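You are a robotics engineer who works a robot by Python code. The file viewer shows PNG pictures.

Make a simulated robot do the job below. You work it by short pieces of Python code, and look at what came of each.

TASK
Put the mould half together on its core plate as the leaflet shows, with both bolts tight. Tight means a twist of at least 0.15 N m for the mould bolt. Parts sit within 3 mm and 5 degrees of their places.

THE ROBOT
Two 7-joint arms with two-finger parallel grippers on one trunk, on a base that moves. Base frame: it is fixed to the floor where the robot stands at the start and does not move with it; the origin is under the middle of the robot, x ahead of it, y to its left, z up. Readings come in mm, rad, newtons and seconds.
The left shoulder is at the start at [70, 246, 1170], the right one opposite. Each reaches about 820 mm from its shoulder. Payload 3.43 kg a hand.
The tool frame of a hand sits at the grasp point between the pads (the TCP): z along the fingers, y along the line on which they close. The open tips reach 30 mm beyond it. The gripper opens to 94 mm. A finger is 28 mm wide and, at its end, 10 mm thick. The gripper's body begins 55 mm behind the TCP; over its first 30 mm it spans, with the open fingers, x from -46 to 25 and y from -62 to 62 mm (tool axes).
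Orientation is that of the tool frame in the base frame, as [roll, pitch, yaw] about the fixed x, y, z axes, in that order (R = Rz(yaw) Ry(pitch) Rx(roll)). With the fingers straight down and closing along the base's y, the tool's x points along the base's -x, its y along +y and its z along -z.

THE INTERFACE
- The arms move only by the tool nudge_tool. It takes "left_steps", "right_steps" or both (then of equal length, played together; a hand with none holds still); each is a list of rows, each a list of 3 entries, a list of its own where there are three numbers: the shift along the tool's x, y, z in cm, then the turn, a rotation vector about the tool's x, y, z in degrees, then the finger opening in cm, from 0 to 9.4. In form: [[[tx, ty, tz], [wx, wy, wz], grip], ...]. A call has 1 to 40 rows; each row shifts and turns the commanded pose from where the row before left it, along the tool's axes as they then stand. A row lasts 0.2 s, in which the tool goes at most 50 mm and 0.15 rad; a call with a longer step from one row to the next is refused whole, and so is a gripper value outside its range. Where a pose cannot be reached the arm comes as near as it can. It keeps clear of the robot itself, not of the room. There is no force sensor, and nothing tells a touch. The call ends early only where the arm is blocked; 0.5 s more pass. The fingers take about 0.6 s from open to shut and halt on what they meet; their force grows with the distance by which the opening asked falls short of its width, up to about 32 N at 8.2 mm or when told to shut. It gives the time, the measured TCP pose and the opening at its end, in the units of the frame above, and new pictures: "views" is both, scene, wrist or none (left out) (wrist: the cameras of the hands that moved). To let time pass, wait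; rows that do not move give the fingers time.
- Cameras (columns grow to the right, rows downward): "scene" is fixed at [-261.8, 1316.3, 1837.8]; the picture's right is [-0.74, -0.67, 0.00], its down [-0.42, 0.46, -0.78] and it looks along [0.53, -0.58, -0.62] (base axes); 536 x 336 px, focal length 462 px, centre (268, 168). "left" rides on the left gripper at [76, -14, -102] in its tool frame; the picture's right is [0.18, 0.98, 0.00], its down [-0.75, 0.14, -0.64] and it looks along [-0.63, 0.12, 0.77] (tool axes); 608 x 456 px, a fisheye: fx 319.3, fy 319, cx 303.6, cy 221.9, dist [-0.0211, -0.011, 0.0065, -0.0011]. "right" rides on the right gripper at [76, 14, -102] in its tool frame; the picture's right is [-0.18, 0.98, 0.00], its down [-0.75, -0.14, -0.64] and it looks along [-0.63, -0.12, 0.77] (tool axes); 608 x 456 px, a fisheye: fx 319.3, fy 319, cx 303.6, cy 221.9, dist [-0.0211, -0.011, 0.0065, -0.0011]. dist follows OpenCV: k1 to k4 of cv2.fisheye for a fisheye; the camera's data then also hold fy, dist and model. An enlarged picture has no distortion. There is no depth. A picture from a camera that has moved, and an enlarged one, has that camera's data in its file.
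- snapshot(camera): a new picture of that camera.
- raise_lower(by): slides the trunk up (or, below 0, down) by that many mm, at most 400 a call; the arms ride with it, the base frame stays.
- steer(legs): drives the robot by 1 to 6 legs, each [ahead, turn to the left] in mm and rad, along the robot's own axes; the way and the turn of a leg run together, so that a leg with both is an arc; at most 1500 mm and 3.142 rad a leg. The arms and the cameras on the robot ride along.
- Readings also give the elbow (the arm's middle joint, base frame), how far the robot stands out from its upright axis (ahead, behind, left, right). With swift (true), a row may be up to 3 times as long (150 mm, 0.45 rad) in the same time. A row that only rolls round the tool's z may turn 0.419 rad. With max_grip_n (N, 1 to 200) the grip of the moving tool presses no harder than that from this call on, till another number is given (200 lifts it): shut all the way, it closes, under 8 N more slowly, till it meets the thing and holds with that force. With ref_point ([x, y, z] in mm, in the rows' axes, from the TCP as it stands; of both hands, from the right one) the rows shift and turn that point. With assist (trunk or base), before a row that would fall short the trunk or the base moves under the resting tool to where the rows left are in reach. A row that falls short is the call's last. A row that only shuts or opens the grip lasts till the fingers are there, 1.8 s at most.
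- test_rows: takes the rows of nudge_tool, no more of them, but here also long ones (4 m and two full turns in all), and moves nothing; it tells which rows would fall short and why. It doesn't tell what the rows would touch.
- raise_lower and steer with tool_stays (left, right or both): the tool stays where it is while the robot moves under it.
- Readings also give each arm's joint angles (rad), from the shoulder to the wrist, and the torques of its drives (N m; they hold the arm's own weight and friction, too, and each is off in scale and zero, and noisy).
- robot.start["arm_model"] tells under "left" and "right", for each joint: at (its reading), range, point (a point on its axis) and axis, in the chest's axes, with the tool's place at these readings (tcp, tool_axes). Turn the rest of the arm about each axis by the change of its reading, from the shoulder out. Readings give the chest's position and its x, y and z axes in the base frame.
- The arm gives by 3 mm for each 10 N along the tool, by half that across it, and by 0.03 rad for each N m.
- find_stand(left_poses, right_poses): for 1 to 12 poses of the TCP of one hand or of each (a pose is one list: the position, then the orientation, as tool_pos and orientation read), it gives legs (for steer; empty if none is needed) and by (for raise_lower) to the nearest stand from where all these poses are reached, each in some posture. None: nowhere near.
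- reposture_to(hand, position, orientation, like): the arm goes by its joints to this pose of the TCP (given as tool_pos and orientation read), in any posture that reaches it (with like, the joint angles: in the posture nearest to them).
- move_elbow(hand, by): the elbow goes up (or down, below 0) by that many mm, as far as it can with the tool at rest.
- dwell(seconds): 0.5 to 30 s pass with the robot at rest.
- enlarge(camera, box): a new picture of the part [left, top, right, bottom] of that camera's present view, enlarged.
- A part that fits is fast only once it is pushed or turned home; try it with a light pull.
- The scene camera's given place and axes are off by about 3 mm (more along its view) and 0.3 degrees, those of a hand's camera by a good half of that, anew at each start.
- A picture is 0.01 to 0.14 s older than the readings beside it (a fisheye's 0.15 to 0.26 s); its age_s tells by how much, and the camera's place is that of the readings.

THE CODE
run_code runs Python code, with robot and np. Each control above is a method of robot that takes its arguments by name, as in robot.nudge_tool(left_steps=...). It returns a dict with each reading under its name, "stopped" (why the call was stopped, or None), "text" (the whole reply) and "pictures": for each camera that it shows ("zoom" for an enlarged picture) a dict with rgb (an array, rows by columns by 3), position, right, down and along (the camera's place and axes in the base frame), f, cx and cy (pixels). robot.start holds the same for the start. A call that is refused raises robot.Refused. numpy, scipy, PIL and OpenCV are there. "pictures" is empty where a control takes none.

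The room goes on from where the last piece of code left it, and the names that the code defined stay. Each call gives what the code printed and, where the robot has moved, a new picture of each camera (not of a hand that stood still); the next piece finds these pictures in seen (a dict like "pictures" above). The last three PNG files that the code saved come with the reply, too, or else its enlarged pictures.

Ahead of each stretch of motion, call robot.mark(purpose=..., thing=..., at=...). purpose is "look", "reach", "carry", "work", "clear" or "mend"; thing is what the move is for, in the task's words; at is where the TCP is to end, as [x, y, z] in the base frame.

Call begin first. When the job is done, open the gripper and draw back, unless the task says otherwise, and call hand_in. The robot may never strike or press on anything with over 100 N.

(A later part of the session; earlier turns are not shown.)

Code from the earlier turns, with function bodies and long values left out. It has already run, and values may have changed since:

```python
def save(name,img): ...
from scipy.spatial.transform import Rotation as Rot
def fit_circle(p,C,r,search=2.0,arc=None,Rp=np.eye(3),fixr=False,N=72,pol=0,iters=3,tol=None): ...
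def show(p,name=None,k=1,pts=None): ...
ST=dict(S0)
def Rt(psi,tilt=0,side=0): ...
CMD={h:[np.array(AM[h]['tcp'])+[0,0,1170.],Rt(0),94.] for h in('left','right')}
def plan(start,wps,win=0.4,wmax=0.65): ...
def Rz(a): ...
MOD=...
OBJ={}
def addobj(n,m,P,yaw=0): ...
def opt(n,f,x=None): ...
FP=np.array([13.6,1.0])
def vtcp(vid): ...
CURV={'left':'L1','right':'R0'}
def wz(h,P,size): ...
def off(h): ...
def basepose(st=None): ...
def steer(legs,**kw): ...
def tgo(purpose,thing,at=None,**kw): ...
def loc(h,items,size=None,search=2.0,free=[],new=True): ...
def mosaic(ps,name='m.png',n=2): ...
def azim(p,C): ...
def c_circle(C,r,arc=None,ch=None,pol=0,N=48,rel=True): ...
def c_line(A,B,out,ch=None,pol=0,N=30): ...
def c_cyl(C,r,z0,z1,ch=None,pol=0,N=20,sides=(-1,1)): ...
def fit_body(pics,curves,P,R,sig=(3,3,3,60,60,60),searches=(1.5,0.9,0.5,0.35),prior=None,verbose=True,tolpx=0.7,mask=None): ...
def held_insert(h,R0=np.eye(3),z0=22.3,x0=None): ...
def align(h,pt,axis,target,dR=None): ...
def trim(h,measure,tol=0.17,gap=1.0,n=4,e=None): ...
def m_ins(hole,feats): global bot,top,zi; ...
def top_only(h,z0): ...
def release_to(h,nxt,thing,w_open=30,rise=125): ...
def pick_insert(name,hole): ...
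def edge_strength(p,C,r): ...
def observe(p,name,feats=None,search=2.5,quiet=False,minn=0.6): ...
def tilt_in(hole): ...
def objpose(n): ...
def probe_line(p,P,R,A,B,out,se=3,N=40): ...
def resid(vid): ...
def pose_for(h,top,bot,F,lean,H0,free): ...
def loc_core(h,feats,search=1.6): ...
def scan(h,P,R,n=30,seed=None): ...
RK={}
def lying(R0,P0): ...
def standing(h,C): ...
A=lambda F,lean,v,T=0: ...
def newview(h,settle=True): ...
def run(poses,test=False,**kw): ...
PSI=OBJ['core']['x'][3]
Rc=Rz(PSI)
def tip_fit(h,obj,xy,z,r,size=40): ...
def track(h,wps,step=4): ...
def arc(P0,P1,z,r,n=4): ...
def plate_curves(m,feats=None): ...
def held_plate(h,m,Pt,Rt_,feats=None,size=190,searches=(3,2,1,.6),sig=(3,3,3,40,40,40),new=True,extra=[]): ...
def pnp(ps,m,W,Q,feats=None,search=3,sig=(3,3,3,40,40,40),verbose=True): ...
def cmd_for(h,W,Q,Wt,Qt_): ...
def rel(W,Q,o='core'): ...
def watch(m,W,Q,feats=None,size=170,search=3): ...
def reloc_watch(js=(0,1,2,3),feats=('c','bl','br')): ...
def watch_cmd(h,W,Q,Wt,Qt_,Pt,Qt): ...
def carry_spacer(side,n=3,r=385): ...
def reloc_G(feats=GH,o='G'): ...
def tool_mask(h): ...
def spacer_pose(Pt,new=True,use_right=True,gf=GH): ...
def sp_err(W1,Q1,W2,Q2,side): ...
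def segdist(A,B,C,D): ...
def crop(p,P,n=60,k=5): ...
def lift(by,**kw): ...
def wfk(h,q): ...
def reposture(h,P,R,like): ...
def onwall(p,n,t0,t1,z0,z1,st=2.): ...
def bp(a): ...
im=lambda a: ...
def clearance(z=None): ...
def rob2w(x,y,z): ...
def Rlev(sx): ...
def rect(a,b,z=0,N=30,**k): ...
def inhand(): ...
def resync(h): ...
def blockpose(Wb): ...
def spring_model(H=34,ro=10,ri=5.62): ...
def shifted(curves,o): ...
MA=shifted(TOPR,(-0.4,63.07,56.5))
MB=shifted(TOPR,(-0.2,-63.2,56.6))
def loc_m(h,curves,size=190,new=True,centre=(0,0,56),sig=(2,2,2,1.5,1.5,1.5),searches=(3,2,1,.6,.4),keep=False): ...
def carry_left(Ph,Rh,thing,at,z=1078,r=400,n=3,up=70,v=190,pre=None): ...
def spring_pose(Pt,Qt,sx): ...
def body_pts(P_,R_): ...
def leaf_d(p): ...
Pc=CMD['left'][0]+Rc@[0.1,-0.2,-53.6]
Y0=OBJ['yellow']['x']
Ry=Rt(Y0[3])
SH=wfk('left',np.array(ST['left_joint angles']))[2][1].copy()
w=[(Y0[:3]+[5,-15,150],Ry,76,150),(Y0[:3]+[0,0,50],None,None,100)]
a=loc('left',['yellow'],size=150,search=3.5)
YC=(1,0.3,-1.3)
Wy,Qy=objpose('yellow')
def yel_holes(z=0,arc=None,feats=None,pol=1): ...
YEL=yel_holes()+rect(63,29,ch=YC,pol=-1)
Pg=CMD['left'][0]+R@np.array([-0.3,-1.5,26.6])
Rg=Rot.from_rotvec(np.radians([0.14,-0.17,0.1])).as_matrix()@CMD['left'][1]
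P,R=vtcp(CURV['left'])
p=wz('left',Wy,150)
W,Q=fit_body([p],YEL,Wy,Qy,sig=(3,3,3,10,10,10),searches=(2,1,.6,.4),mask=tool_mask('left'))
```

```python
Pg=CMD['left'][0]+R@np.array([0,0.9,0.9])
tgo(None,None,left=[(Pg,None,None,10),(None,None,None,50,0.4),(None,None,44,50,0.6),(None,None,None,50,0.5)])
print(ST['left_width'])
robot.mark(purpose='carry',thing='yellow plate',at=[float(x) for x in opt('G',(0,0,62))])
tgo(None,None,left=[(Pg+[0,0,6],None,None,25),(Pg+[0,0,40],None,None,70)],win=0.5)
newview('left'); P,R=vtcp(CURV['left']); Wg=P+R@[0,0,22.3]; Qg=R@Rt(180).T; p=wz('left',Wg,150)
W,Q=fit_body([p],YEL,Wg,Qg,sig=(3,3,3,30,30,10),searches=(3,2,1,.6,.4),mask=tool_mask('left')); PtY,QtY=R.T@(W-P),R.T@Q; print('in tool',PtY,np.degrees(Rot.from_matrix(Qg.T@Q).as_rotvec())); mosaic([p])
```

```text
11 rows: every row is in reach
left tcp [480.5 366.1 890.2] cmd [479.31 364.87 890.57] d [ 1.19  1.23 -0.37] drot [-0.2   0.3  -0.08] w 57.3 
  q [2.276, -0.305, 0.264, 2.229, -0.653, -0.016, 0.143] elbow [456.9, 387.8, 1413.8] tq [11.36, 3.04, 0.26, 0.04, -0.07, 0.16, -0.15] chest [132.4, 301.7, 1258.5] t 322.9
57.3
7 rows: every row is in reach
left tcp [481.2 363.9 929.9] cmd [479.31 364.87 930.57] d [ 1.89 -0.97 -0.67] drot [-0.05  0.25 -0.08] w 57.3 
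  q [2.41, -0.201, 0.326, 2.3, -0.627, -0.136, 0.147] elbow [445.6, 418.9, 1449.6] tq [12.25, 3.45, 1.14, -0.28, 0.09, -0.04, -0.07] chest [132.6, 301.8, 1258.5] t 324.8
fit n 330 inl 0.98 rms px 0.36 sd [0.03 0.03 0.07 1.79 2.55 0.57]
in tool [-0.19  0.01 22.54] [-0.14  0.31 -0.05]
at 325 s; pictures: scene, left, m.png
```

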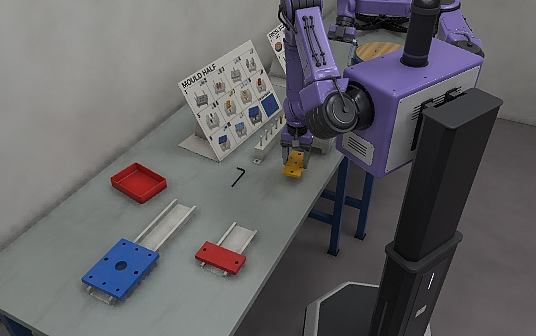

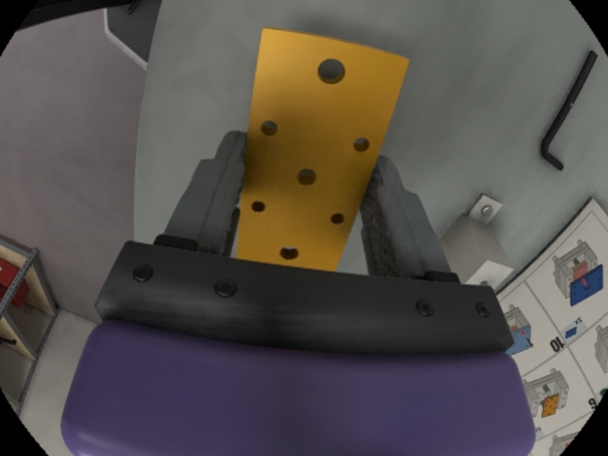

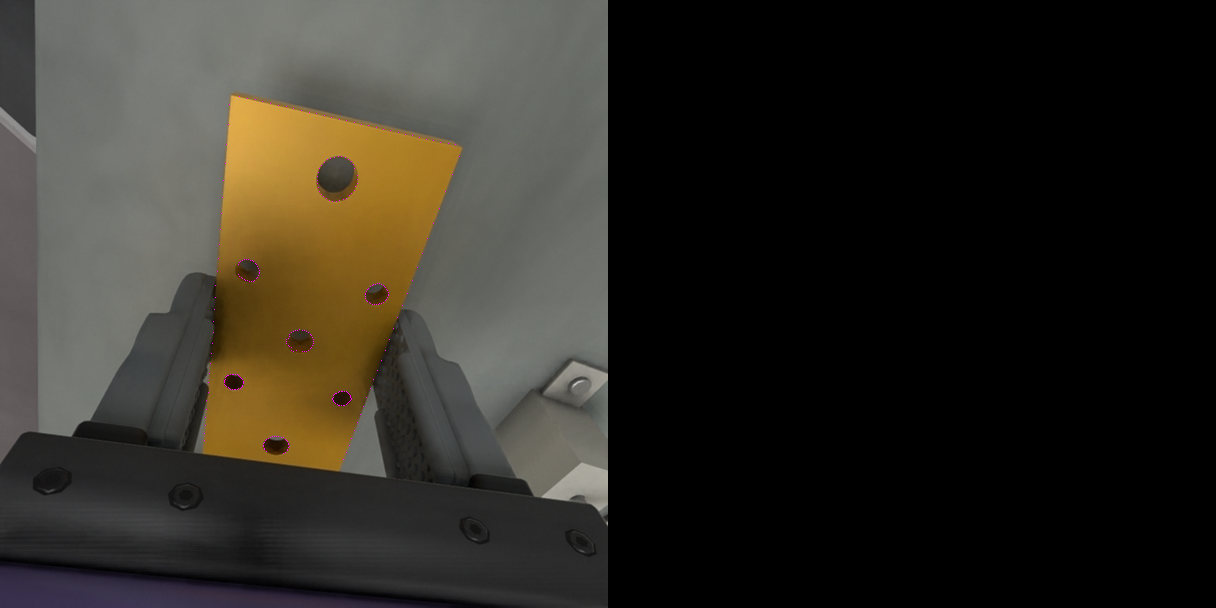

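```python
YEL=yel_holes()+rect(63,29,ch=YC,pol=-1)[:2]+[c_line((63,-27,-8),(63,27,-8),(1,0,0),ch=YC,pol=-1)]
Rh=Rc@QtY.T; Ph=opt('G',(0,0,63+6+8))-Rh@PtY-np.array([0.6,0.3,-0.3])
P0=CMD['left'][0]
w=[(P0+[5,-10,110],Rt(-85),None,110),(Ph+[-5,25,25],Rt(-150),None,120),(Ph+[0,0,8],Rh,None,60),(Ph,None,None,20)]
for P_,R_,g in plan(CMD['left'],w,0.5):
    cs=[Rc.T@(P_+R_@np.array([x,y,30.5])-opt('G',(0,0,0))) for x in(-63,0,63) for y in(-43,43)]
    c=[c for c in cs if abs(c[0])<75 and abs(c[1])<90]
    if c: print(round(min(k[2] for k in c)),end=' ')
tgo(None,None,left=w,win=0.5)
YS=[c_line((20,-29,0),(61,-29,0),(0,0,1),pol=0),c_line((-61,-29,0),(-20,-29,0),(0,0,1),pol=0),c_line((-61,-29,-8),(61,-29,-8),(0,0,-1),ch=YC,pol=-1,N=40),c_line((20,29,0),(61,29,0),(0,1,0),ch=YC,pol=-1),c_line((-61,29,0),(-20,29,0),(0,1,0),ch=YC,pol=-1),c_line((63,-27,0),(63,27,0),(1,0,0),ch=YC,pol=-1),c_line((-63,-27,0),(-63,27,0),(-1,0,0),ch=YC,pol=-1)]+yel_holes(feats=['pf','pn'])
def plate_pose(Pt,Qt,ML,MR,T,lm=None,size=150):
    a=loc_m('left',lm or MA+MB,size=200)
    P,R=vtcp(CURV['left']); W=P+R@Pt; Q=R@Qt
    pl=wz('left',W,size); W1,Q1=fit_body([pl],ML,W,Q,sig=(2,2,2,30,30,10),searches=(2,1,.6,.4),mask=tool_mask('left'))
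    print('left: top',*rel(W1,Q1,'G'),'in tool',R.T@(W1-P),np.degrees(Rot.from_matrix(Q.T@Q1).as_rotvec()))
    b=loc_m('right',MA+MB,size=190,keep=True)
    pr=wz('right',W,size+10); W2,Q2=fit_body([pr],MR,W1,Q1,sig=(2,1,2,10,20,10),searches=(2,1,.6,.4))
    print('right: top',*rel(W2,Q2,'G')); mosaic([pl,pr,a,b]); return W1,Q1,W2,Q2
W1,Q1,W2,Q2=plate_pose(PtY,QtY,YEL,YS,8)
```

```text
86 87 89 90 91 93 92 88 82 76 72 70 69 21 rows: every row is in reach
left tcp [ 539.1  161.3 1027.4] cmd [ 538.62  160.58 1027.96] d [ 0.48  0.72 -0.56] drot [-0.09  0.11  0.31] w 57.3 
  q [2.101, -0.009, 0.939, 1.66, -0.675, -1.154, -0.976] elbow [498.6, 445.6, 1387.7] tq [15.25, 4.11, 6.19, -2.81, -0.1, 0.12, -0.12] chest [132.7, 301.6, 1258.2] t 329.8
fit n 304 inl 0.9 rms px 0.4 sd [0.07 0.05 0.06 1.09 1.17 0.39]
left view corr [-0.78  0.07 -0.89  0.59 -0.62  0.65] true-cmd [ 0.47  0.52 -0.46]
fit n 330 inl 1.0 rms px 0.33 sd [0.03 0.02 0.06 2.47 1.69 0.56]
left: top [-0.01  0.26 77.04] [ 0.04 -0.05  0.34] in tool [-0.12 -0.03 22.34] [ 0.08 -0.1   0.01]
fit n 236 inl 0.91 rms px 0.4 sd [0.1  0.13 0.07 0.55 0.8  1.11]
right view corr [ 0.99 -0.29  0.39 -3.86  1.78 -2.78] true-cmd [ 0.46 -0.77  0.43]
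fit n 282 inl 0.89 rms px 0.21 sd [0.05 0.12 0.06 0.73 0.83 1.64]
right: top [-0.09  0.69 76.87] [-0.05 -0.09  0.47]
at 330 s; pictures: scene, left, m.png
```

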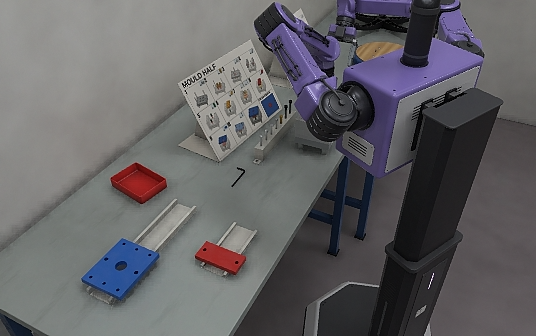

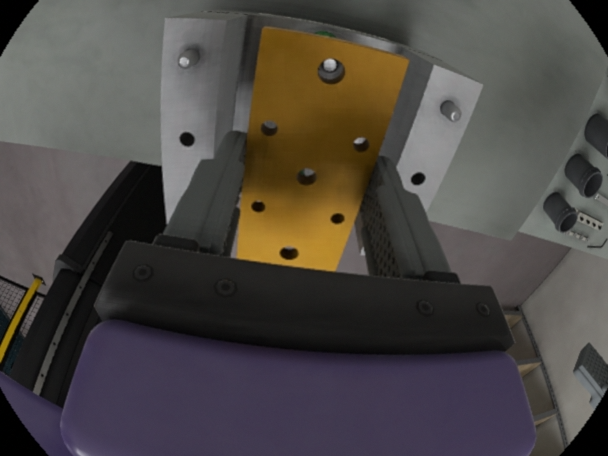

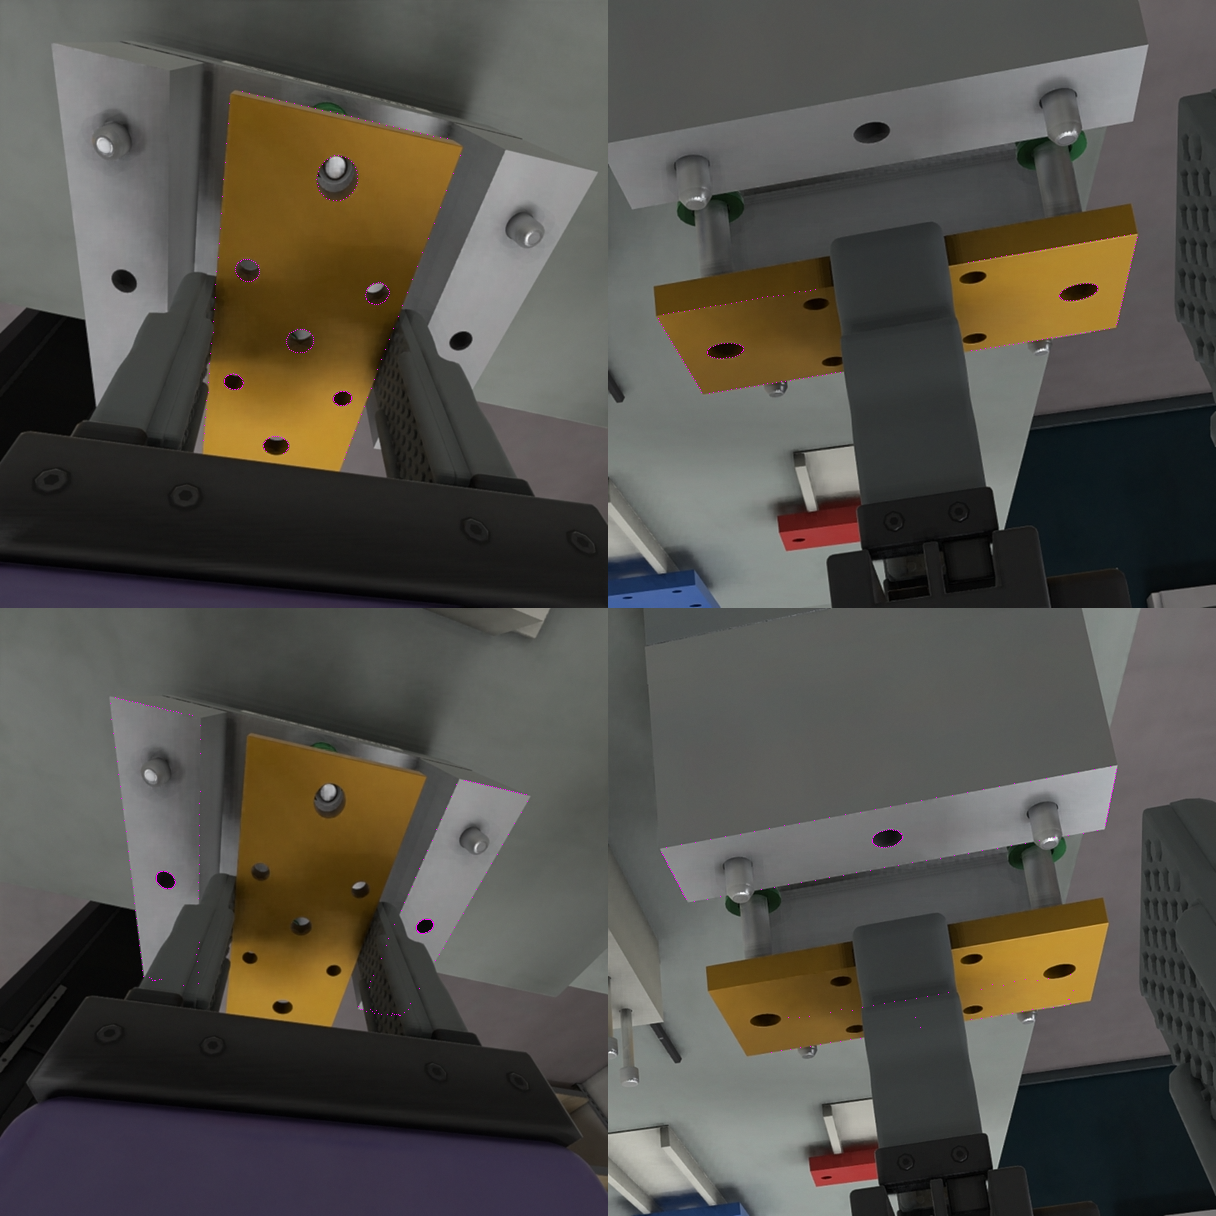

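```python
Pc,Rn=cmd_for('left',W1,Q1,opt('G',(0,-0.05,77.04)),Rc)
tgo(None,None,left=[(Pc-[0,0,2],Rn,None,12),(Pc-[0,0,13],None,None,12)])
W1,Q1,W2,Q2=plate_pose(PtY,QtY,YEL,YS,8)
```

```text
8 rows: every row is in reach
left tcp [ 538.8  162.4 1014.6] cmd [ 538.74  160.3  1014.96] d [ 0.06  2.1  -0.36] drot [-0.    0.15  0.3 ] w 57.3 
  q [2.079, -0.021, 0.923, 1.653, -0.698, -1.129, -0.986] elbow [505.1, 444.2, 1382.4] tq [15.35, 3.34, 6.02, -3.06, -0.16, 0.06, -0.07] chest [132.4, 301.7, 1258.2] t 332.0
fit n 265 inl 0.95 rms px 0.31 sd [0.08 0.05 0.06 1.13 1.2  0.4 ]
left view corr [-0.06 -1.15 -0.05 -0.07 -0.77 -1.29] true-cmd [ 0.85  0.69 -0.05]
fit n 330 inl 1.0 rms px 0.34 sd [0.03 0.02 0.06 2.48 1.71 0.56]
left: top [ 0.39  0.02 64.45] [ 0.06  0.07 -0.17] in tool [-0.13 -0.03 22.34] [ 0.1  -0.08  0.  ]
fit n 284 inl 0.98 rms px 0.24 sd [0.05 0.11 0.06 0.45 0.59 0.34]
right view corr [-0.38 -0.23 -0.01  0.04 -0.84 -1.83] true-cmd [ 0.08 -1.    0.42]
fit n 282 inl 0.89 rms px 0.16 sd [0.05 0.12 0.06 0.74 0.88 1.63]
right: top [ 0.3   0.09 64.52] [ 0.06 -0.1  -0.11]
at 332 s; pictures: scene, left, m.png
```

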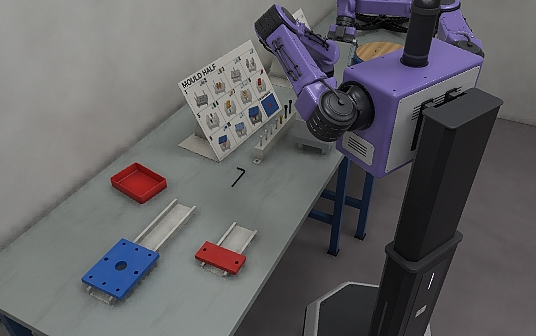

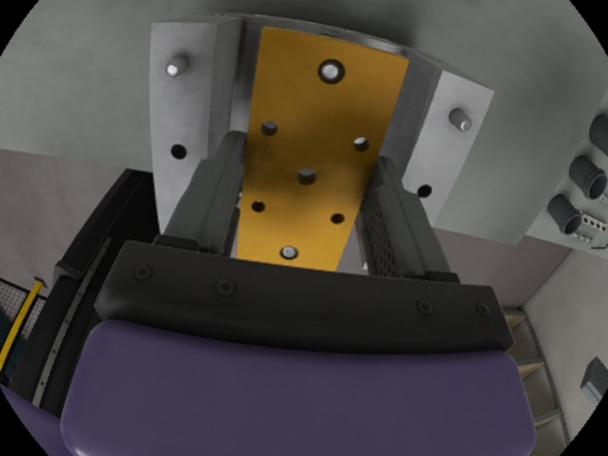

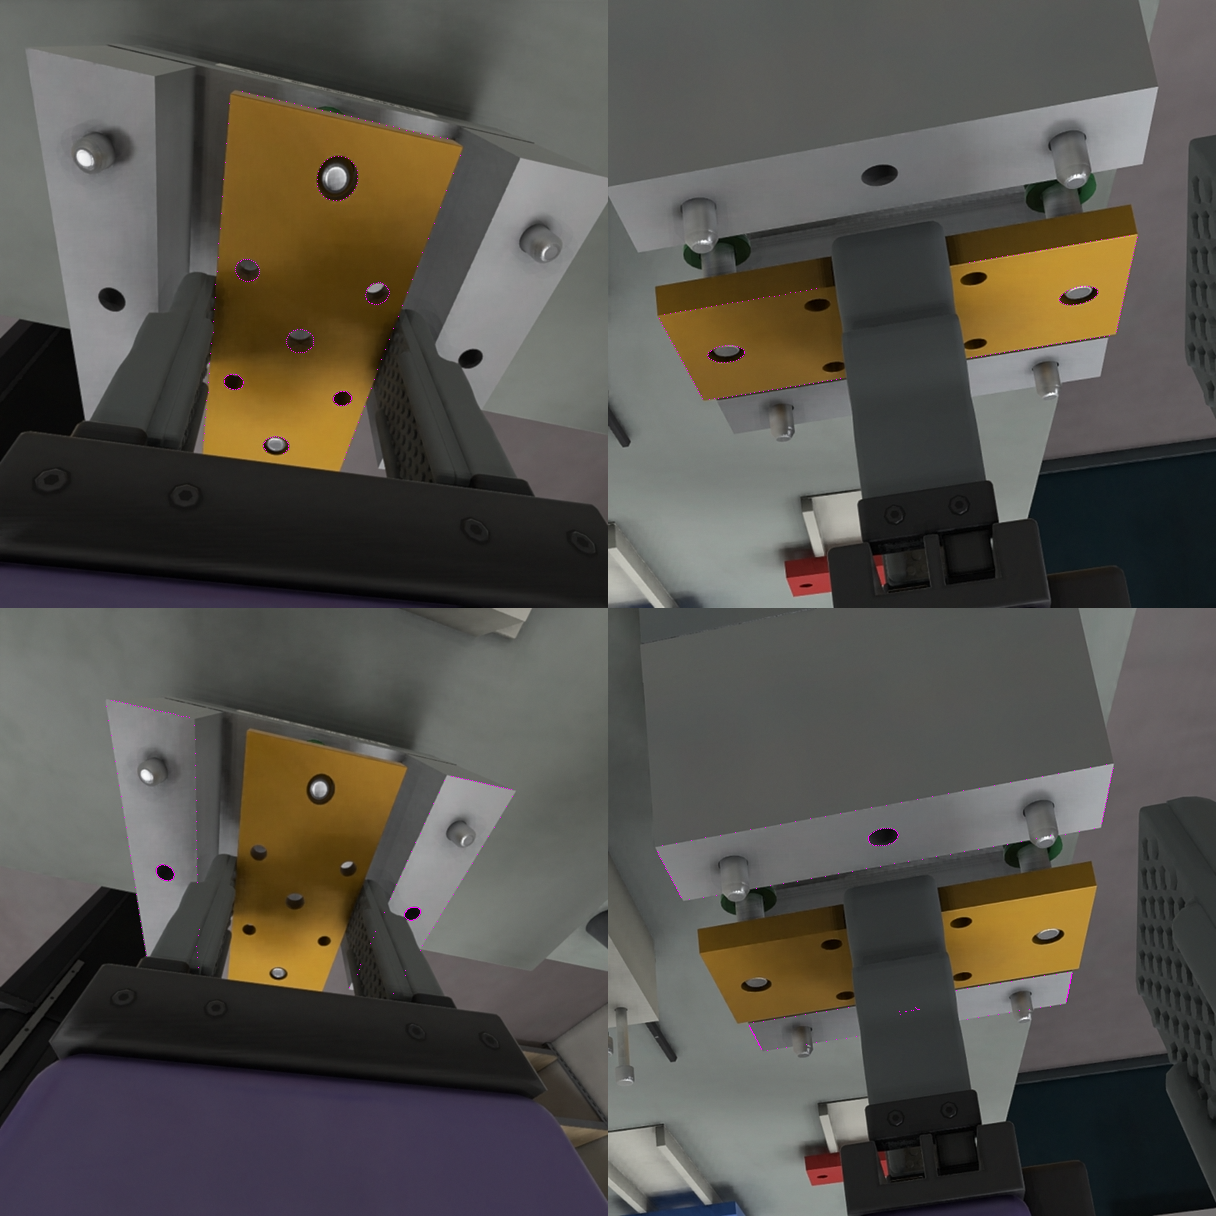

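```python
Pc=CMD['left'][0]+Rc@[-0.3,-0.05,-24.2]
tgo(None,None,left=[(Pc+[0,0,4],None,None,25),(Pc,None,None,12),(None,None,None,20,0.3),(None,None,66,50,0.4),(None,None,None,20,0.2)])
a=loc_m('left',MA+MB,size=200)
YELp=yel_holes(feats=['c','h0','h1','h2','h3'])+rect(63,29,ch=YC,pol=-1)[:2]+[c_line((63,-27,-8),(63,27,-8),(1,0,0),ch=YC,pol=-1)]
pl=wz('left',opt('G',(0,0,40)),150); WY,QY=fit_body([pl],YELp,opt('G',(0,0,40)),Rc,sig=(2,2,2,30,30,10),searches=(2,1,.6,.4),mask=tool_mask('left')); print(*rel(WY,QY,'G'))
b=loc_m('right',MA+MB,size=190,keep=True); print(RK)
rk=[wz('right',(np.array(RK['p1'])+RK['p4'])/2-[0,0,20],150),wz('right',(np.array(RK['br'])+RK['b2'])/2-[0,0,20],130)]
mosaic([pl,b]+rk)
```

```text
13 rows: every row is in reach
left tcp [537.8 161.1 989.5] cmd [538.47 160.16 990.76] d [-0.67  0.94 -1.26] drot [-0.02  0.21 -0.04] w 66.2 
  q [2.026, -0.04, 0.904, 1.634, -0.75, -1.096, -0.981] elbow [505.7, 438.1, 1365.2] tq [15.16, 2.81, 6.02, -2.38, -0.03, 0.05, -0.09] chest [132.8, 302.1, 1257.7] t 335.8
fit n 230 inl 0.95 rms px 0.33 sd [0.08 0.05 0.07 1.17 1.25 0.47]
left view corr [ 0.26 -0.5   0.42  0.56  0.06 -0.34] true-cmd [ 0.43 -0.26 -0.06]
fit n 266 inl 1.0 rms px 0.29 sd [0.03 0.03 0.07 2.74 2.12 0.74]
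[ 0.11  0.05 40.61] [ 0.08  0.15 -0.29]
fit n 303 inl 0.96 rms px 0.3 sd [0.05 0.11 0.06 0.43 0.59 0.33]
right view corr [-0.03  0.12  0.02  0.04  0.05 -0.04] true-cmd [ 0.04 -0.88  0.44]
{'p1': array([629.2 , 371.52, 949.32]), 'p2': array([640.07, 332.86, 949.95]), 'p3': array([650.48, 294.42, 949.63]), 'p4': array([661.5 , 255.62, 949.53]), 'br': array([671.98, 217.13, 941.86]), 'b1': array([682.76, 178.61, 962.14]), 'b1f': array([682.41, 178.73, 907.9 ]), 'b2f': array([692.86, 140.08, 908.05]), 'p1f': array([629.2 , 371.25, 908.04]), 'ca': array([608.38, 385.96, 909.81]), 'cb': array([639.22, 394.83, 907.68]), 'cc': array([683.86, 116.1 , 905.11])}
Traceback (most recent call last):
  File "code147", line 7, in <module>
    rk=[wz('right',(np.array(RK['p1'])+RK['p4'])/2-[0,0,20],150),wz('right',(np.array(RK['br'])+RK['b2'])/2-[0,0,20],130)]
                                                                                                ~~^^^^^^
KeyError: 'b2'
at 336 s; pictures: scene, left, 827_zoom.png, 829_zoom.png, 830_zoom.png
```

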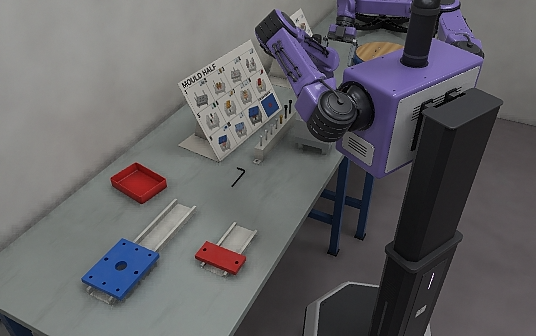

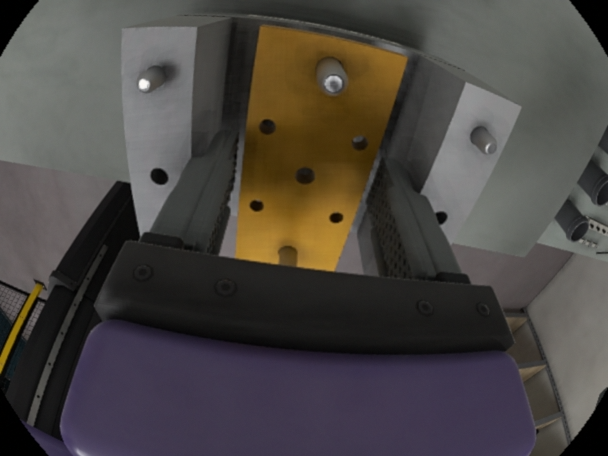

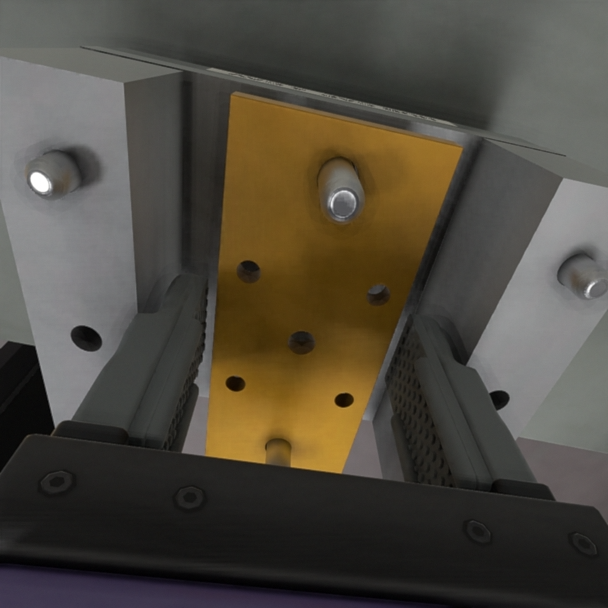

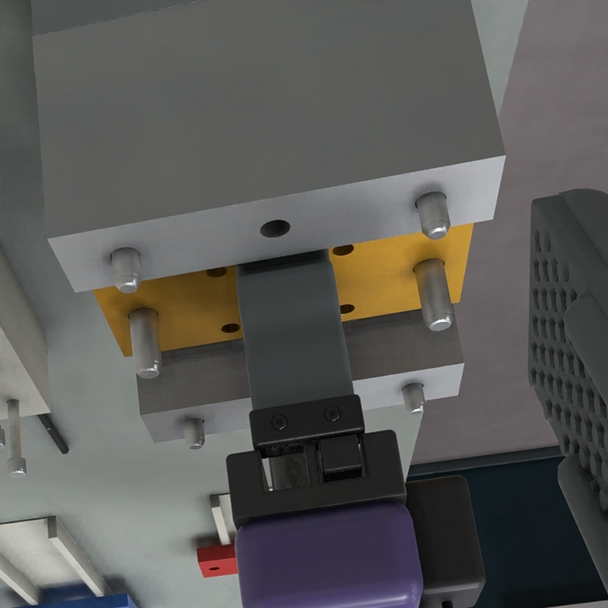

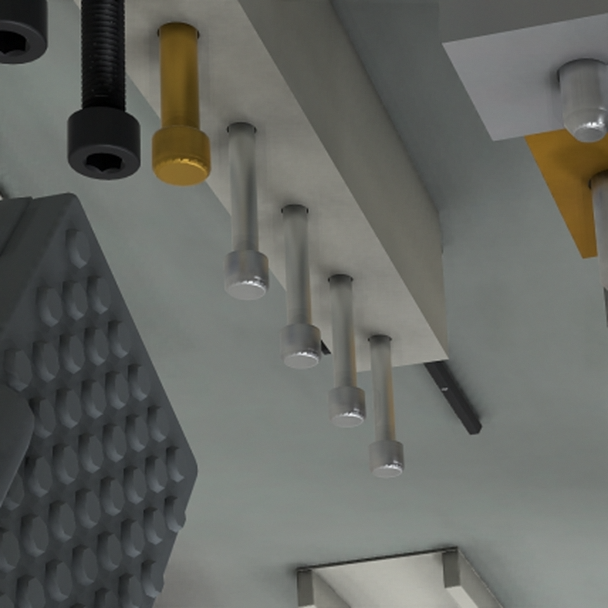

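```python
RK['b2']=np.array([693.5,140.2,962.1])
Rn_=Rt(PSI-180)
def to_rack(k,lift_=62,op=24):
    P0=CMD['left'][0]; T=np.array(RK[k],float)
    w=[(P0+[0,0,lift_],None,None,110),((P0+T)/2*[1,1,0]+[0,0,P0[2]+lift_+2],Rn_,op,160),(T+[0,0,75],None,None,160),(T+[0,0,42],None,None,90)]
    return w
w=to_rack('p4'); tgo('reach','steel ejector pin',at=RK['p4']+[0,0,18],left=w)
newview('left'); pl=wz('left',RK['p4']-[0,0,18],60); save('a.png',show(pl,k=2,pts=[RK['p4'],RK['p4']-[0,0,41.5]]))
b=loc_m('right',MA+MB,size=190,keep=True); pr=wz('right',RK['p4']-[0,0,18],70); save('b.png',show(pr,k=2,pts=[RK['p4'],RK['p4']-[0,0,41.5]]))
```

```text
12 rows: every row is in reach
left tcp [662.4 256.9 990.4] cmd [661.5  255.62 991.53] d [ 0.9   1.28 -1.13] drot [-0.12  0.08  0.19] w 24.0 
  q [1.957, 0.246, 0.833, 1.51, -0.752, -1.183, -1.307] elbow [529.3, 515.3, 1346.6] tq [17.4, 0.61, 6.21, -1.97, -0.08, 0.12, -0.07] chest [133.7, 302.7, 1259.1] t 339.1
fit n 336 inl 0.99 rms px 0.1 sd [0.05 0.11 0.06 0.37 0.58 0.32]
right view corr [-0.05  0.01 -0.    0.27 -0.21 -0.04] true-cmd [-0.01 -0.88  0.43]
at 340 s; pictures: scene, left, a.png, b.png
```

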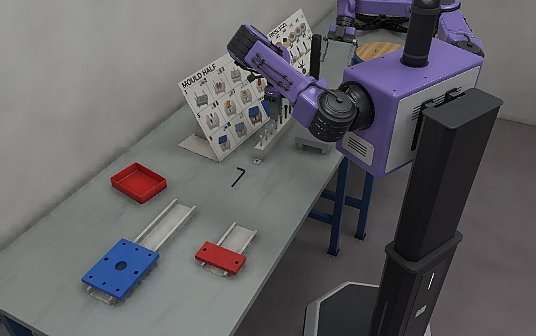

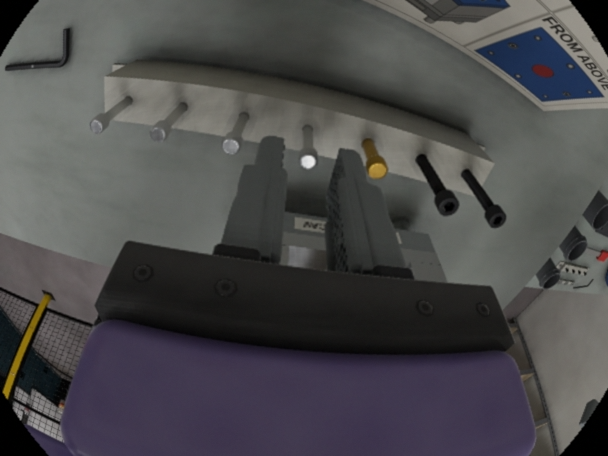

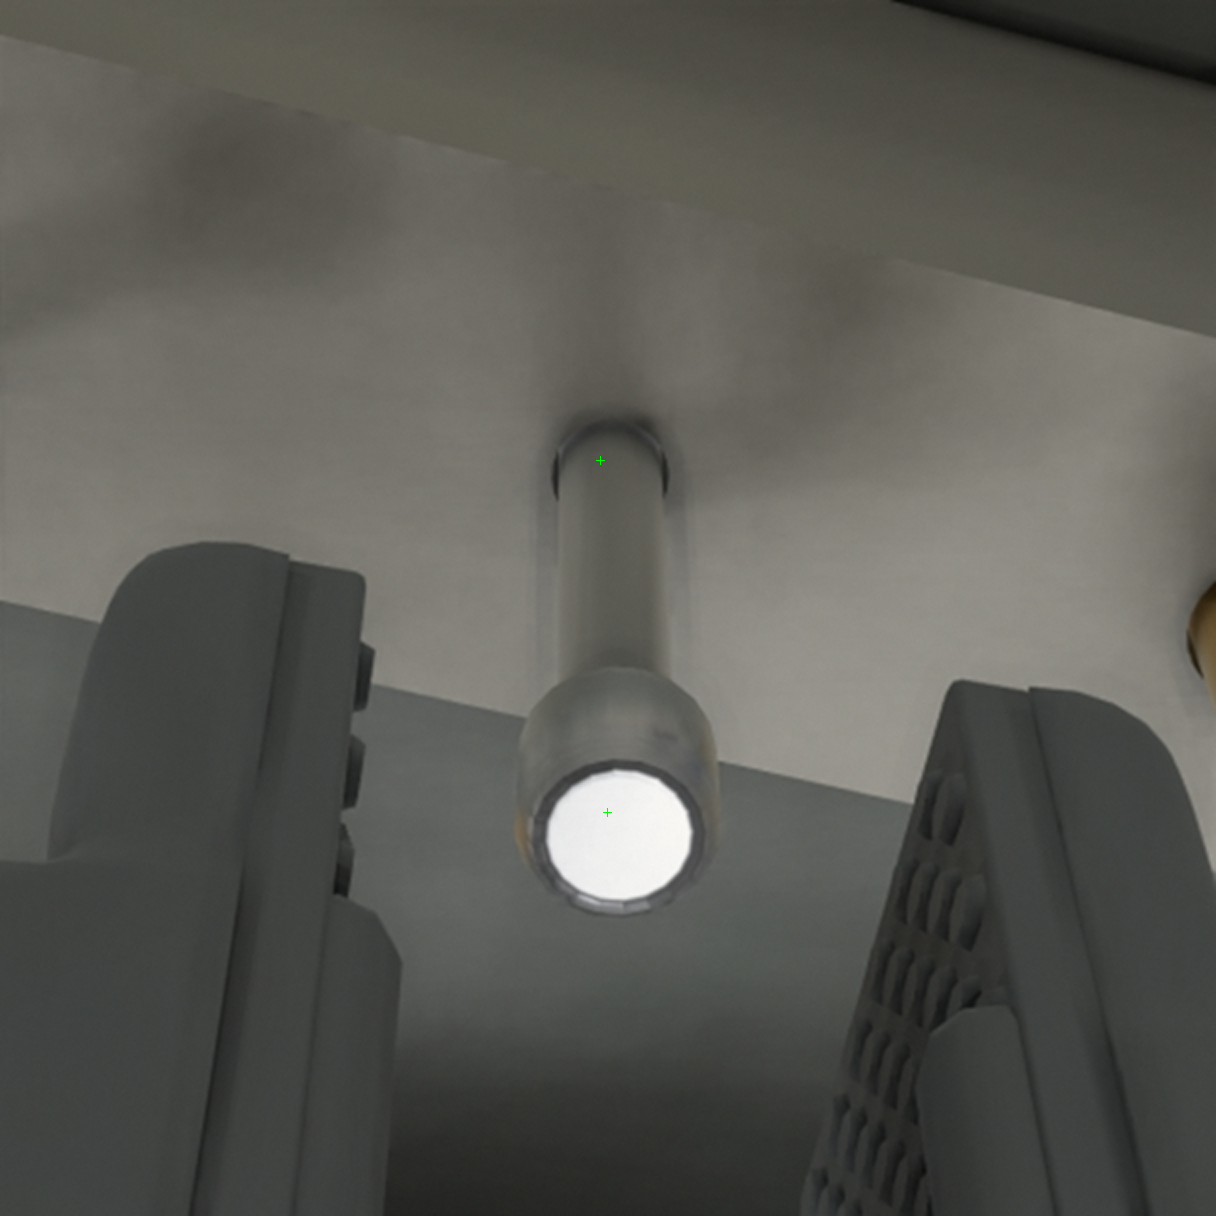

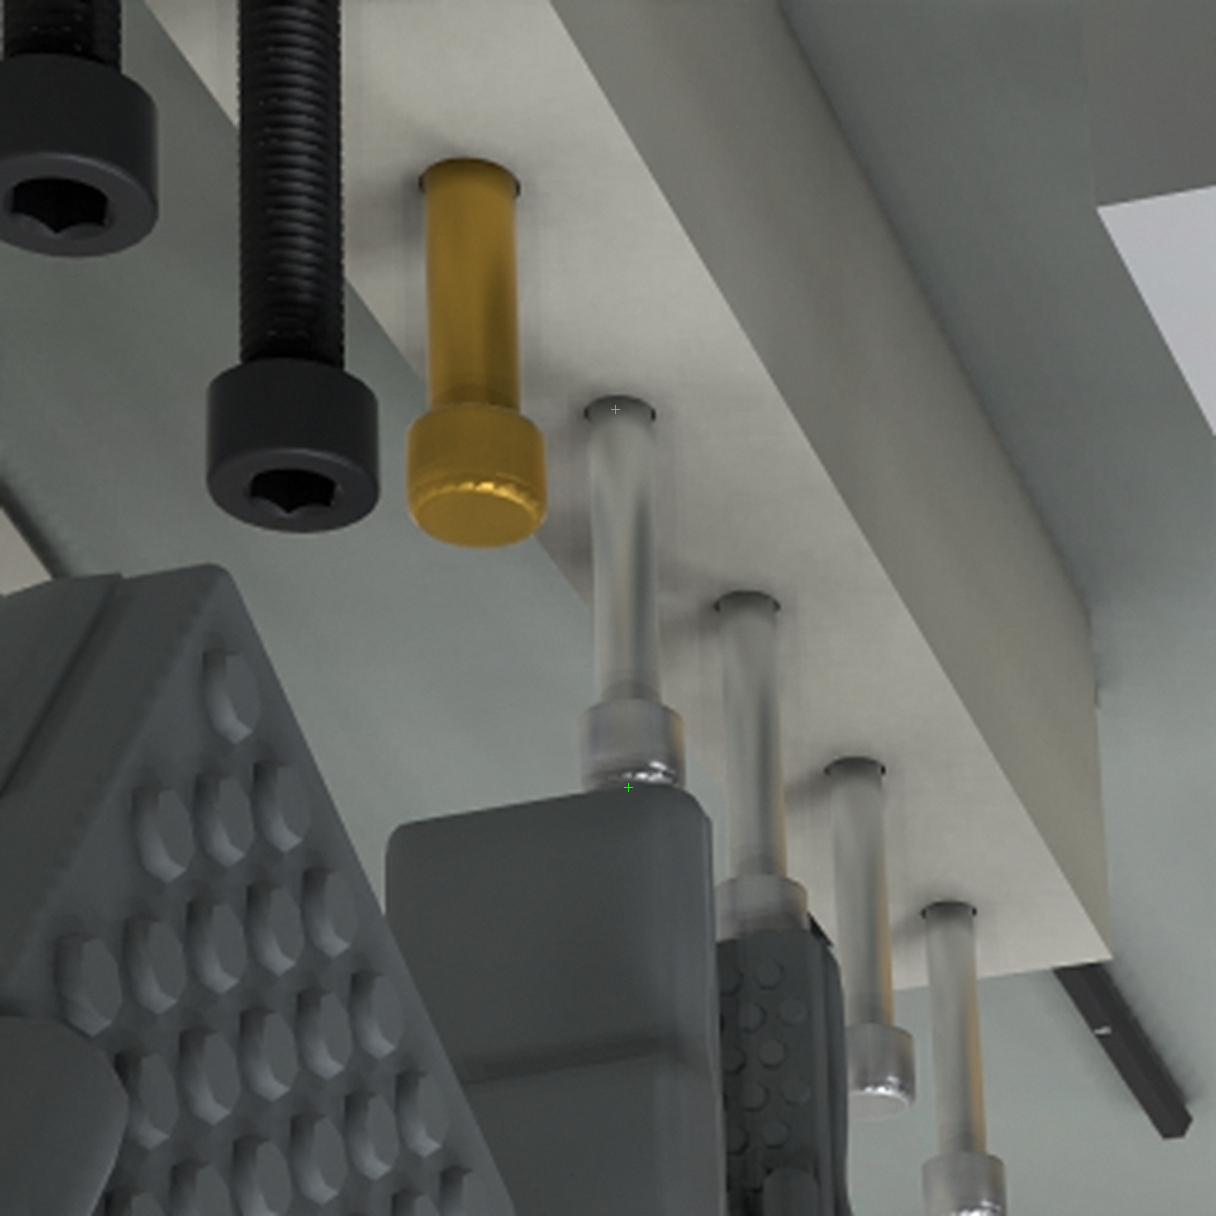

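```python
def head_top(k,r=3.6):
    T=np.array(RK[k],float); pl=wz('left',T,40); q=fit_circle(pl,T,r,search=2.2); P,R=vtcp(CURV['left']); print(k,'head',q['C']-T,'r',round(q['r'],2),'n',q['n'],'in tool',R.T@(q['C']-P)); return q['C'],pl
C,pl=head_top('p4')
def pull_pin(C,deep=12,rise=62,thing='steel ejector pin',at=None,op=0):
    Pg=C+[0,0,30-deep]-off('left')
    tgo(None,None,left=[(Pg+[0,0,4],None,None,55),(Pg,None,None,25),(None,None,None,50,0.4),(None,None,op,50,0.4),(None,None,None,50,0.4)])
    print('width',ST['left_width'])
    robot.mark(purpose='carry',thing=thing,at=[float(x) for x in at]); return Pg
Pg=pull_pin(C,at=opt('G',(21,20,72)))
tgo(None,None,left=[(Pg+[0,0,6],None,None,30),(Pg+[0,0,70],None,None,70)])
newview('left'); P,R=vtcp(CURV['left']); pl=wz('left',P+R@[0,0,70],70); b=loc_m('right',MA+MB,size=190,keep=True); pr=wz('right',P+R@[0,0,70],110)
save('a.png',np.hstack([show(pl,pts=[P+R@[0,0,z] for z in(18,27,98,108,118)]),show(pr,pts=[P+R@[0,0,z] for z in(18,27,98,108,118)])]))
```

```text
p4 head [-0.85 -1.14  0.  ] r 3.5 n 1.0 in tool [-2.61  1.45 41.64]
11 rows: every row is in reach
left tcp [659.8 255.4 966.7] cmd [659.46 253.31 967.9 ] d [ 0.34  2.09 -1.2 ] drot [-0.    0.12  0.19] w 8.6 
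  q [1.904, 0.229, 0.829, 1.491, -0.801, -1.148, -1.299] elbow [534.6, 512.7, 1332.8] tq [17.67, 1.05, 6.5, -2.18, 0.0, 0.13, -0.11] chest [133.6, 302.8, 1258.7] t 342.8
width 8.6
8 rows: every row is in reach
left tcp [ 661.   253.5 1035.9] cmd [ 659.46  253.31 1037.9 ] d [ 1.54  0.19 -2.  ] drot [-0.12  0.08  0.19] w 8.6 
  q [2.044, 0.262, 0.866, 1.532, -0.668, -1.271, -1.29] elbow [520.6, 523.3, 1370.8] tq [17.85, 1.56, 6.6, -2.91, 0.07, -0.03, -0.15] chest [133.6, 302.8, 1258.7] t 344.8
fit n 336 inl 0.99 rms px 0.1 sd [0.05 0.11 0.06 0.37 0.58 0.32]
right view corr [ 0.06 -0.2   0.08  0.22  0.1   0.12] true-cmd [ 0.05 -1.07  0.51]
at 345 s; pictures: scene, left, a.png
```

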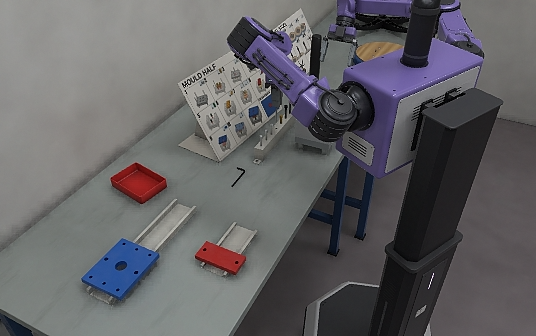

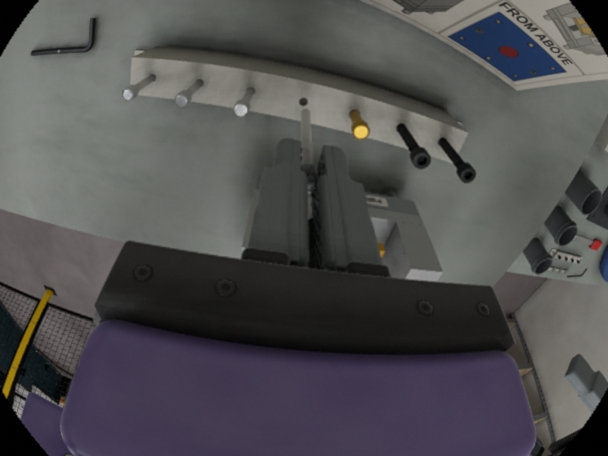

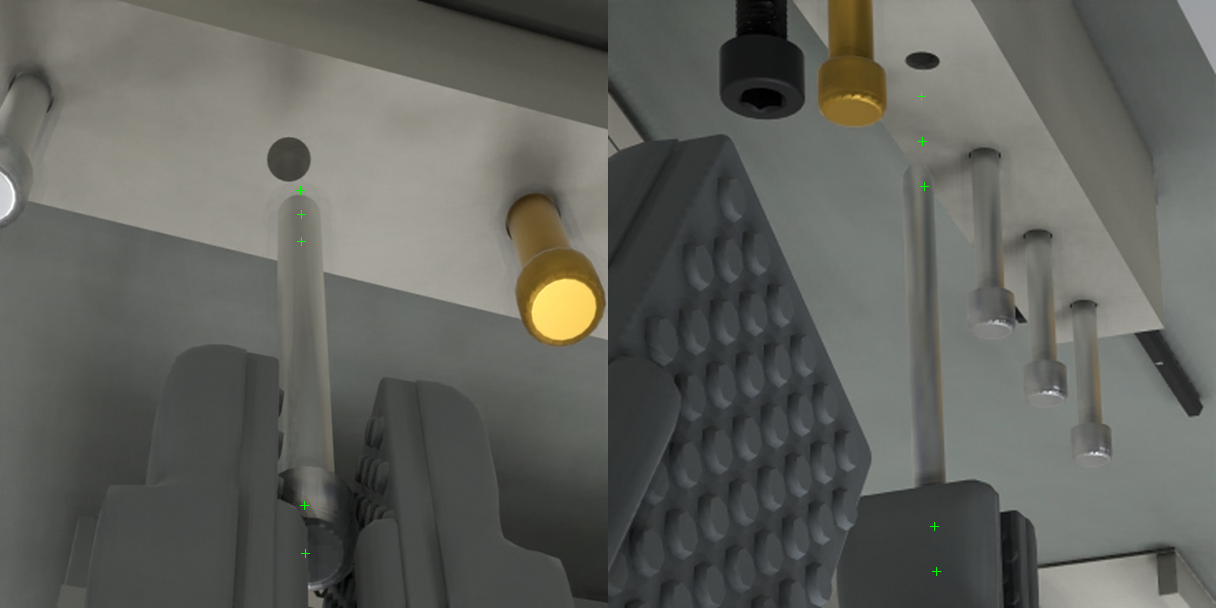

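```python
addobj('Y','yellow',np.r_[WY,PSI-0.29]) if 'Y' not in OBJ else None
def hole(k): return WY+QY@MOD['yellow'][k][0]
def carry_pin(k,tipz=103,tip=(0,0),hov=5,H=None,clear=80):
    H=hole(k) if H is None else H; P0=CMD['left'][0]; Ph=H+[0,0,hov+tipz]-Rn_@np.array([tip[0],tip[1],0])-np.array([0.5,0.2,-0.3]); zt=OBJ['G']['x'][2]+clear+tipz
    d=Ph-P0; d[2]=0; u=d/np.linalg.norm(d)
    w=[(np.r_[(P0+u*35)[:2],zt],None,None,130),(np.r_[(Ph-u*5)[:2],zt],None,None,150),(Ph+[0,0,6],None,None,70),(Ph,None,None,20)]
    return w
tgo(None,None,left=carry_pin('h0',tip=(1.5,0)),win=0.5)
YH=shifted(yel_holes(feats=['c','h0','h1','h2','h3']),rel(WY,QY,'G')[0])
a=loc_m('left',MA+MB+YH,size=200); b=loc_m('right',MA+MB,size=190,keep=True)
P,R=vtcp(CURV['left']); pl=wz('left',P+R@[0,0,90],45); pr=wz('right',P+R@[0,0,80],80)
save('a.png',np.vstack([np.hstack([show(pl,pts=[hole('h0')]),show(pr,pts=[hole('h0')])]),np.hstack([show(a),show(b)])]))
```

```text
13 rows: every row is in reach
left tcp [ 551.4  187.1 1076.8] cmd [ 551.11  185.82 1077.  ] d [ 0.29  1.28 -0.2 ] drot [-0.12  0.08  0.19] w 8.6 
  q [2.196, 0.11, 0.969, 1.724, -0.595, -1.243, -1.014] elbow [494.9, 481.9, 1414.1] tq [14.51, 2.8, 6.04, -3.31, -0.03, 0.1, -0.12] chest [133.4, 301.8, 1259.4] t 348.2
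fit n 448 inl 0.99 rms px 0.27 sd [0.06 0.05 0.07 0.93 0.85 0.39]
left view corr [-0.26 -0.22 -0.59  0.09 -0.36 -0.69] true-cmd [-0.04  0.26 -0.29]
fit n 334 inl 0.99 rms px 0.15 sd [0.05 0.11 0.06 0.38 0.59 0.32]
right view corr [-0.04 -0.2   0.04  0.29  0.1   0.04] true-cmd [ 0.01 -1.27  0.55]
at 349 s; pictures: scene, left, a.png
```

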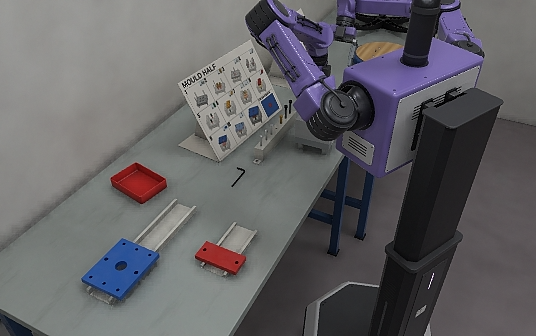

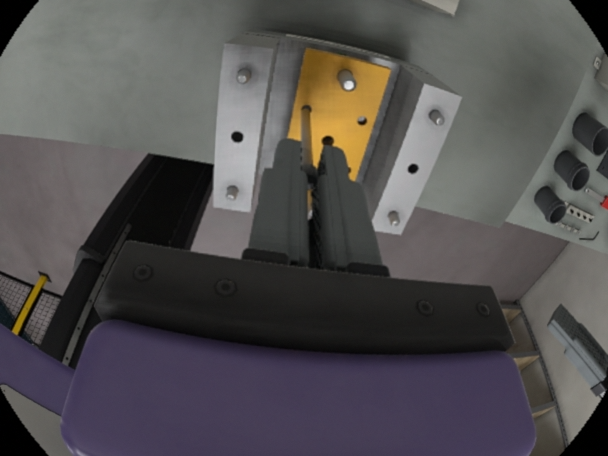

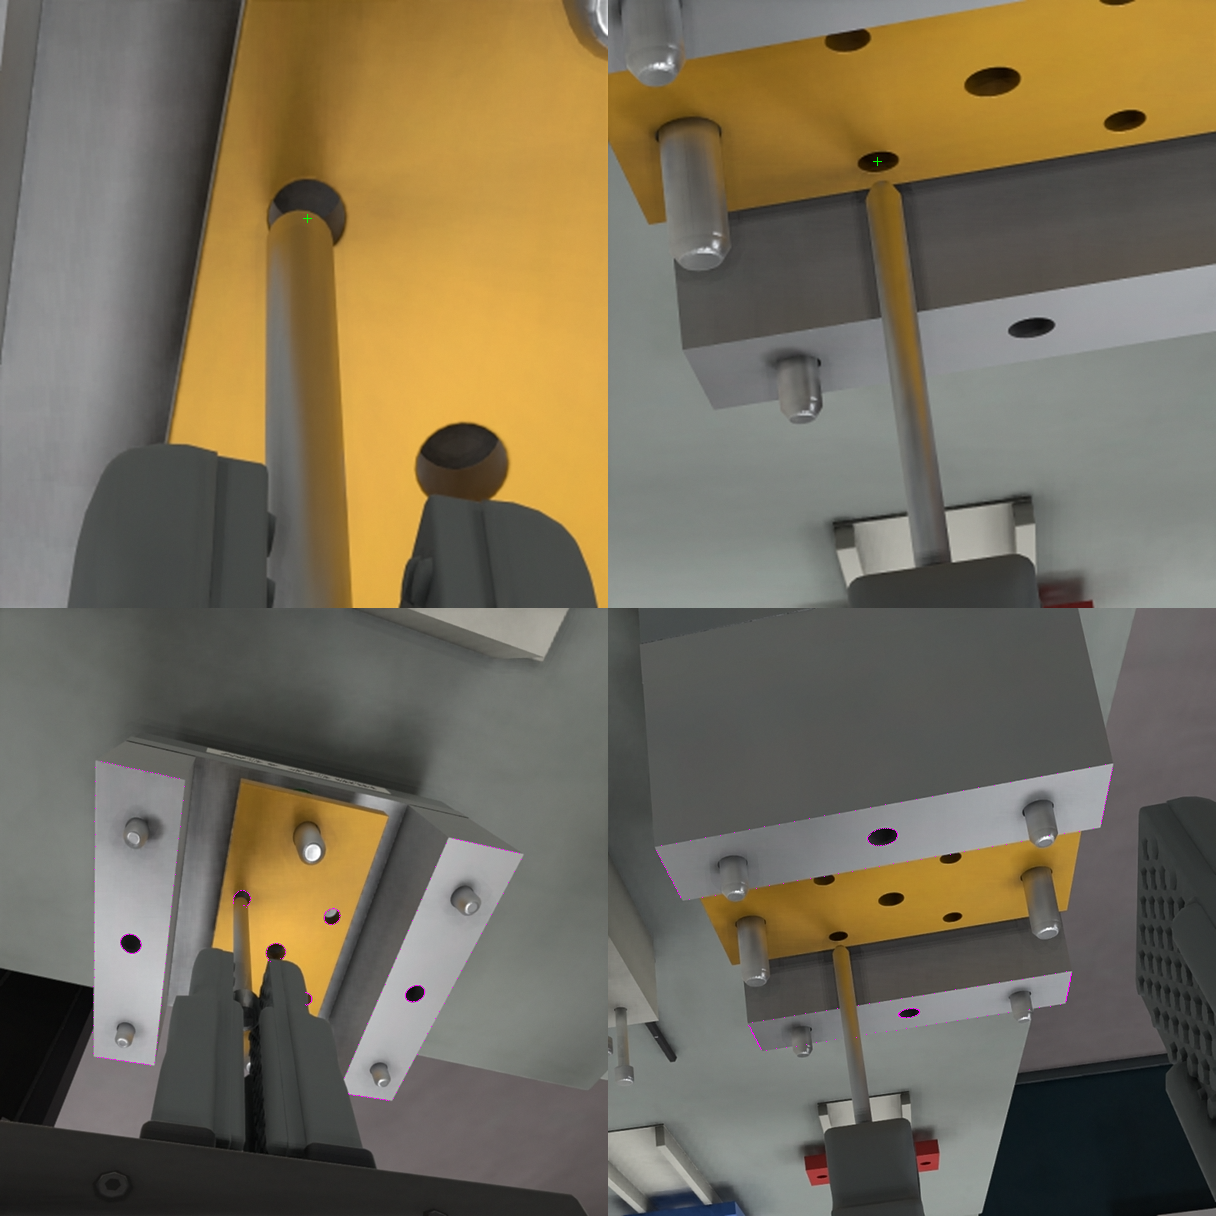

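```python
def pin_pose(Pt,H,r=3.0,L=85,top=62,rt=1.7,new=True,lm=None,rm=None,z0=4.5,ltop=40,tipfit=True,size=(55,85)):
    if new:
        a=loc_m('left',lm or MA+MB+YH,size=200); b=loc_m('right',rm or MA+MB,size=190,keep=True)
    P,R=vtcp(CURV['left']); W=P+R@np.array(Pt,float); Q=R@Rt(180).T
    pl=wz('left',W+[0,0,z0+15],size[0]); pr=wz('right',W+[0,0,(z0+top)/2],size[1])
    for se in(2,.8):
        pl['ov']=[];pr['ov']=[]
        cl=[c_cyl((0,0),r,z0,ltop,N=30)]; cr=[c_cyl((0,0),r,z0,top,N=40)]+([c_circle((0,0,0),rt,arc=(-50,50),N=14)] if tipfit else [])
        def both(gl,gr):
            g=lambda c:(gl[0](c) if c[2]>0 and np.hypot(c[0],c[1])<130 else gr[0](c)); return (g,None,0)
        cur=[both(cl[0],cr[0])]+cr[1:]
        W,Q=fit_body([pl,pr],cur,W,Q,sig=(2,2,1.5,30,30,.1),searches=(se,se*.6,.45),verbose=se<1,mask=lambda p,X:np.ones(len(X),bool) if (p is pr or len(X)!=14) else np.zeros(14,bool))
    ax=Rc.T@Q[:,2]; print('tip-hole',Rc.T@(W-H),'lean deg',np.degrees(ax[:2]),'tip in tool',R.T@(W-P),'top in tool',R.T@(W+L*Q[:,2]-P))
    mosaic([pl,pr]); return W,Q,R.T@(W-P)
Wp,Qp,Ptip=pin_pose((1.5,0,103),hole('h0'),new=False)
```

```text
fit n 154 inl 1.0 rms px 0.23 sd [0.03 0.03 0.04 0.96 0.78 0.1 ]
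tip-hole [-0.08  0.69  4.3 ] lean deg [-0.53 -0.35] tip in tool [  2.1   -0.63 103.71] top in tool [ 1.16  0.02 18.71]
at 349 s; pictures: m.png
```

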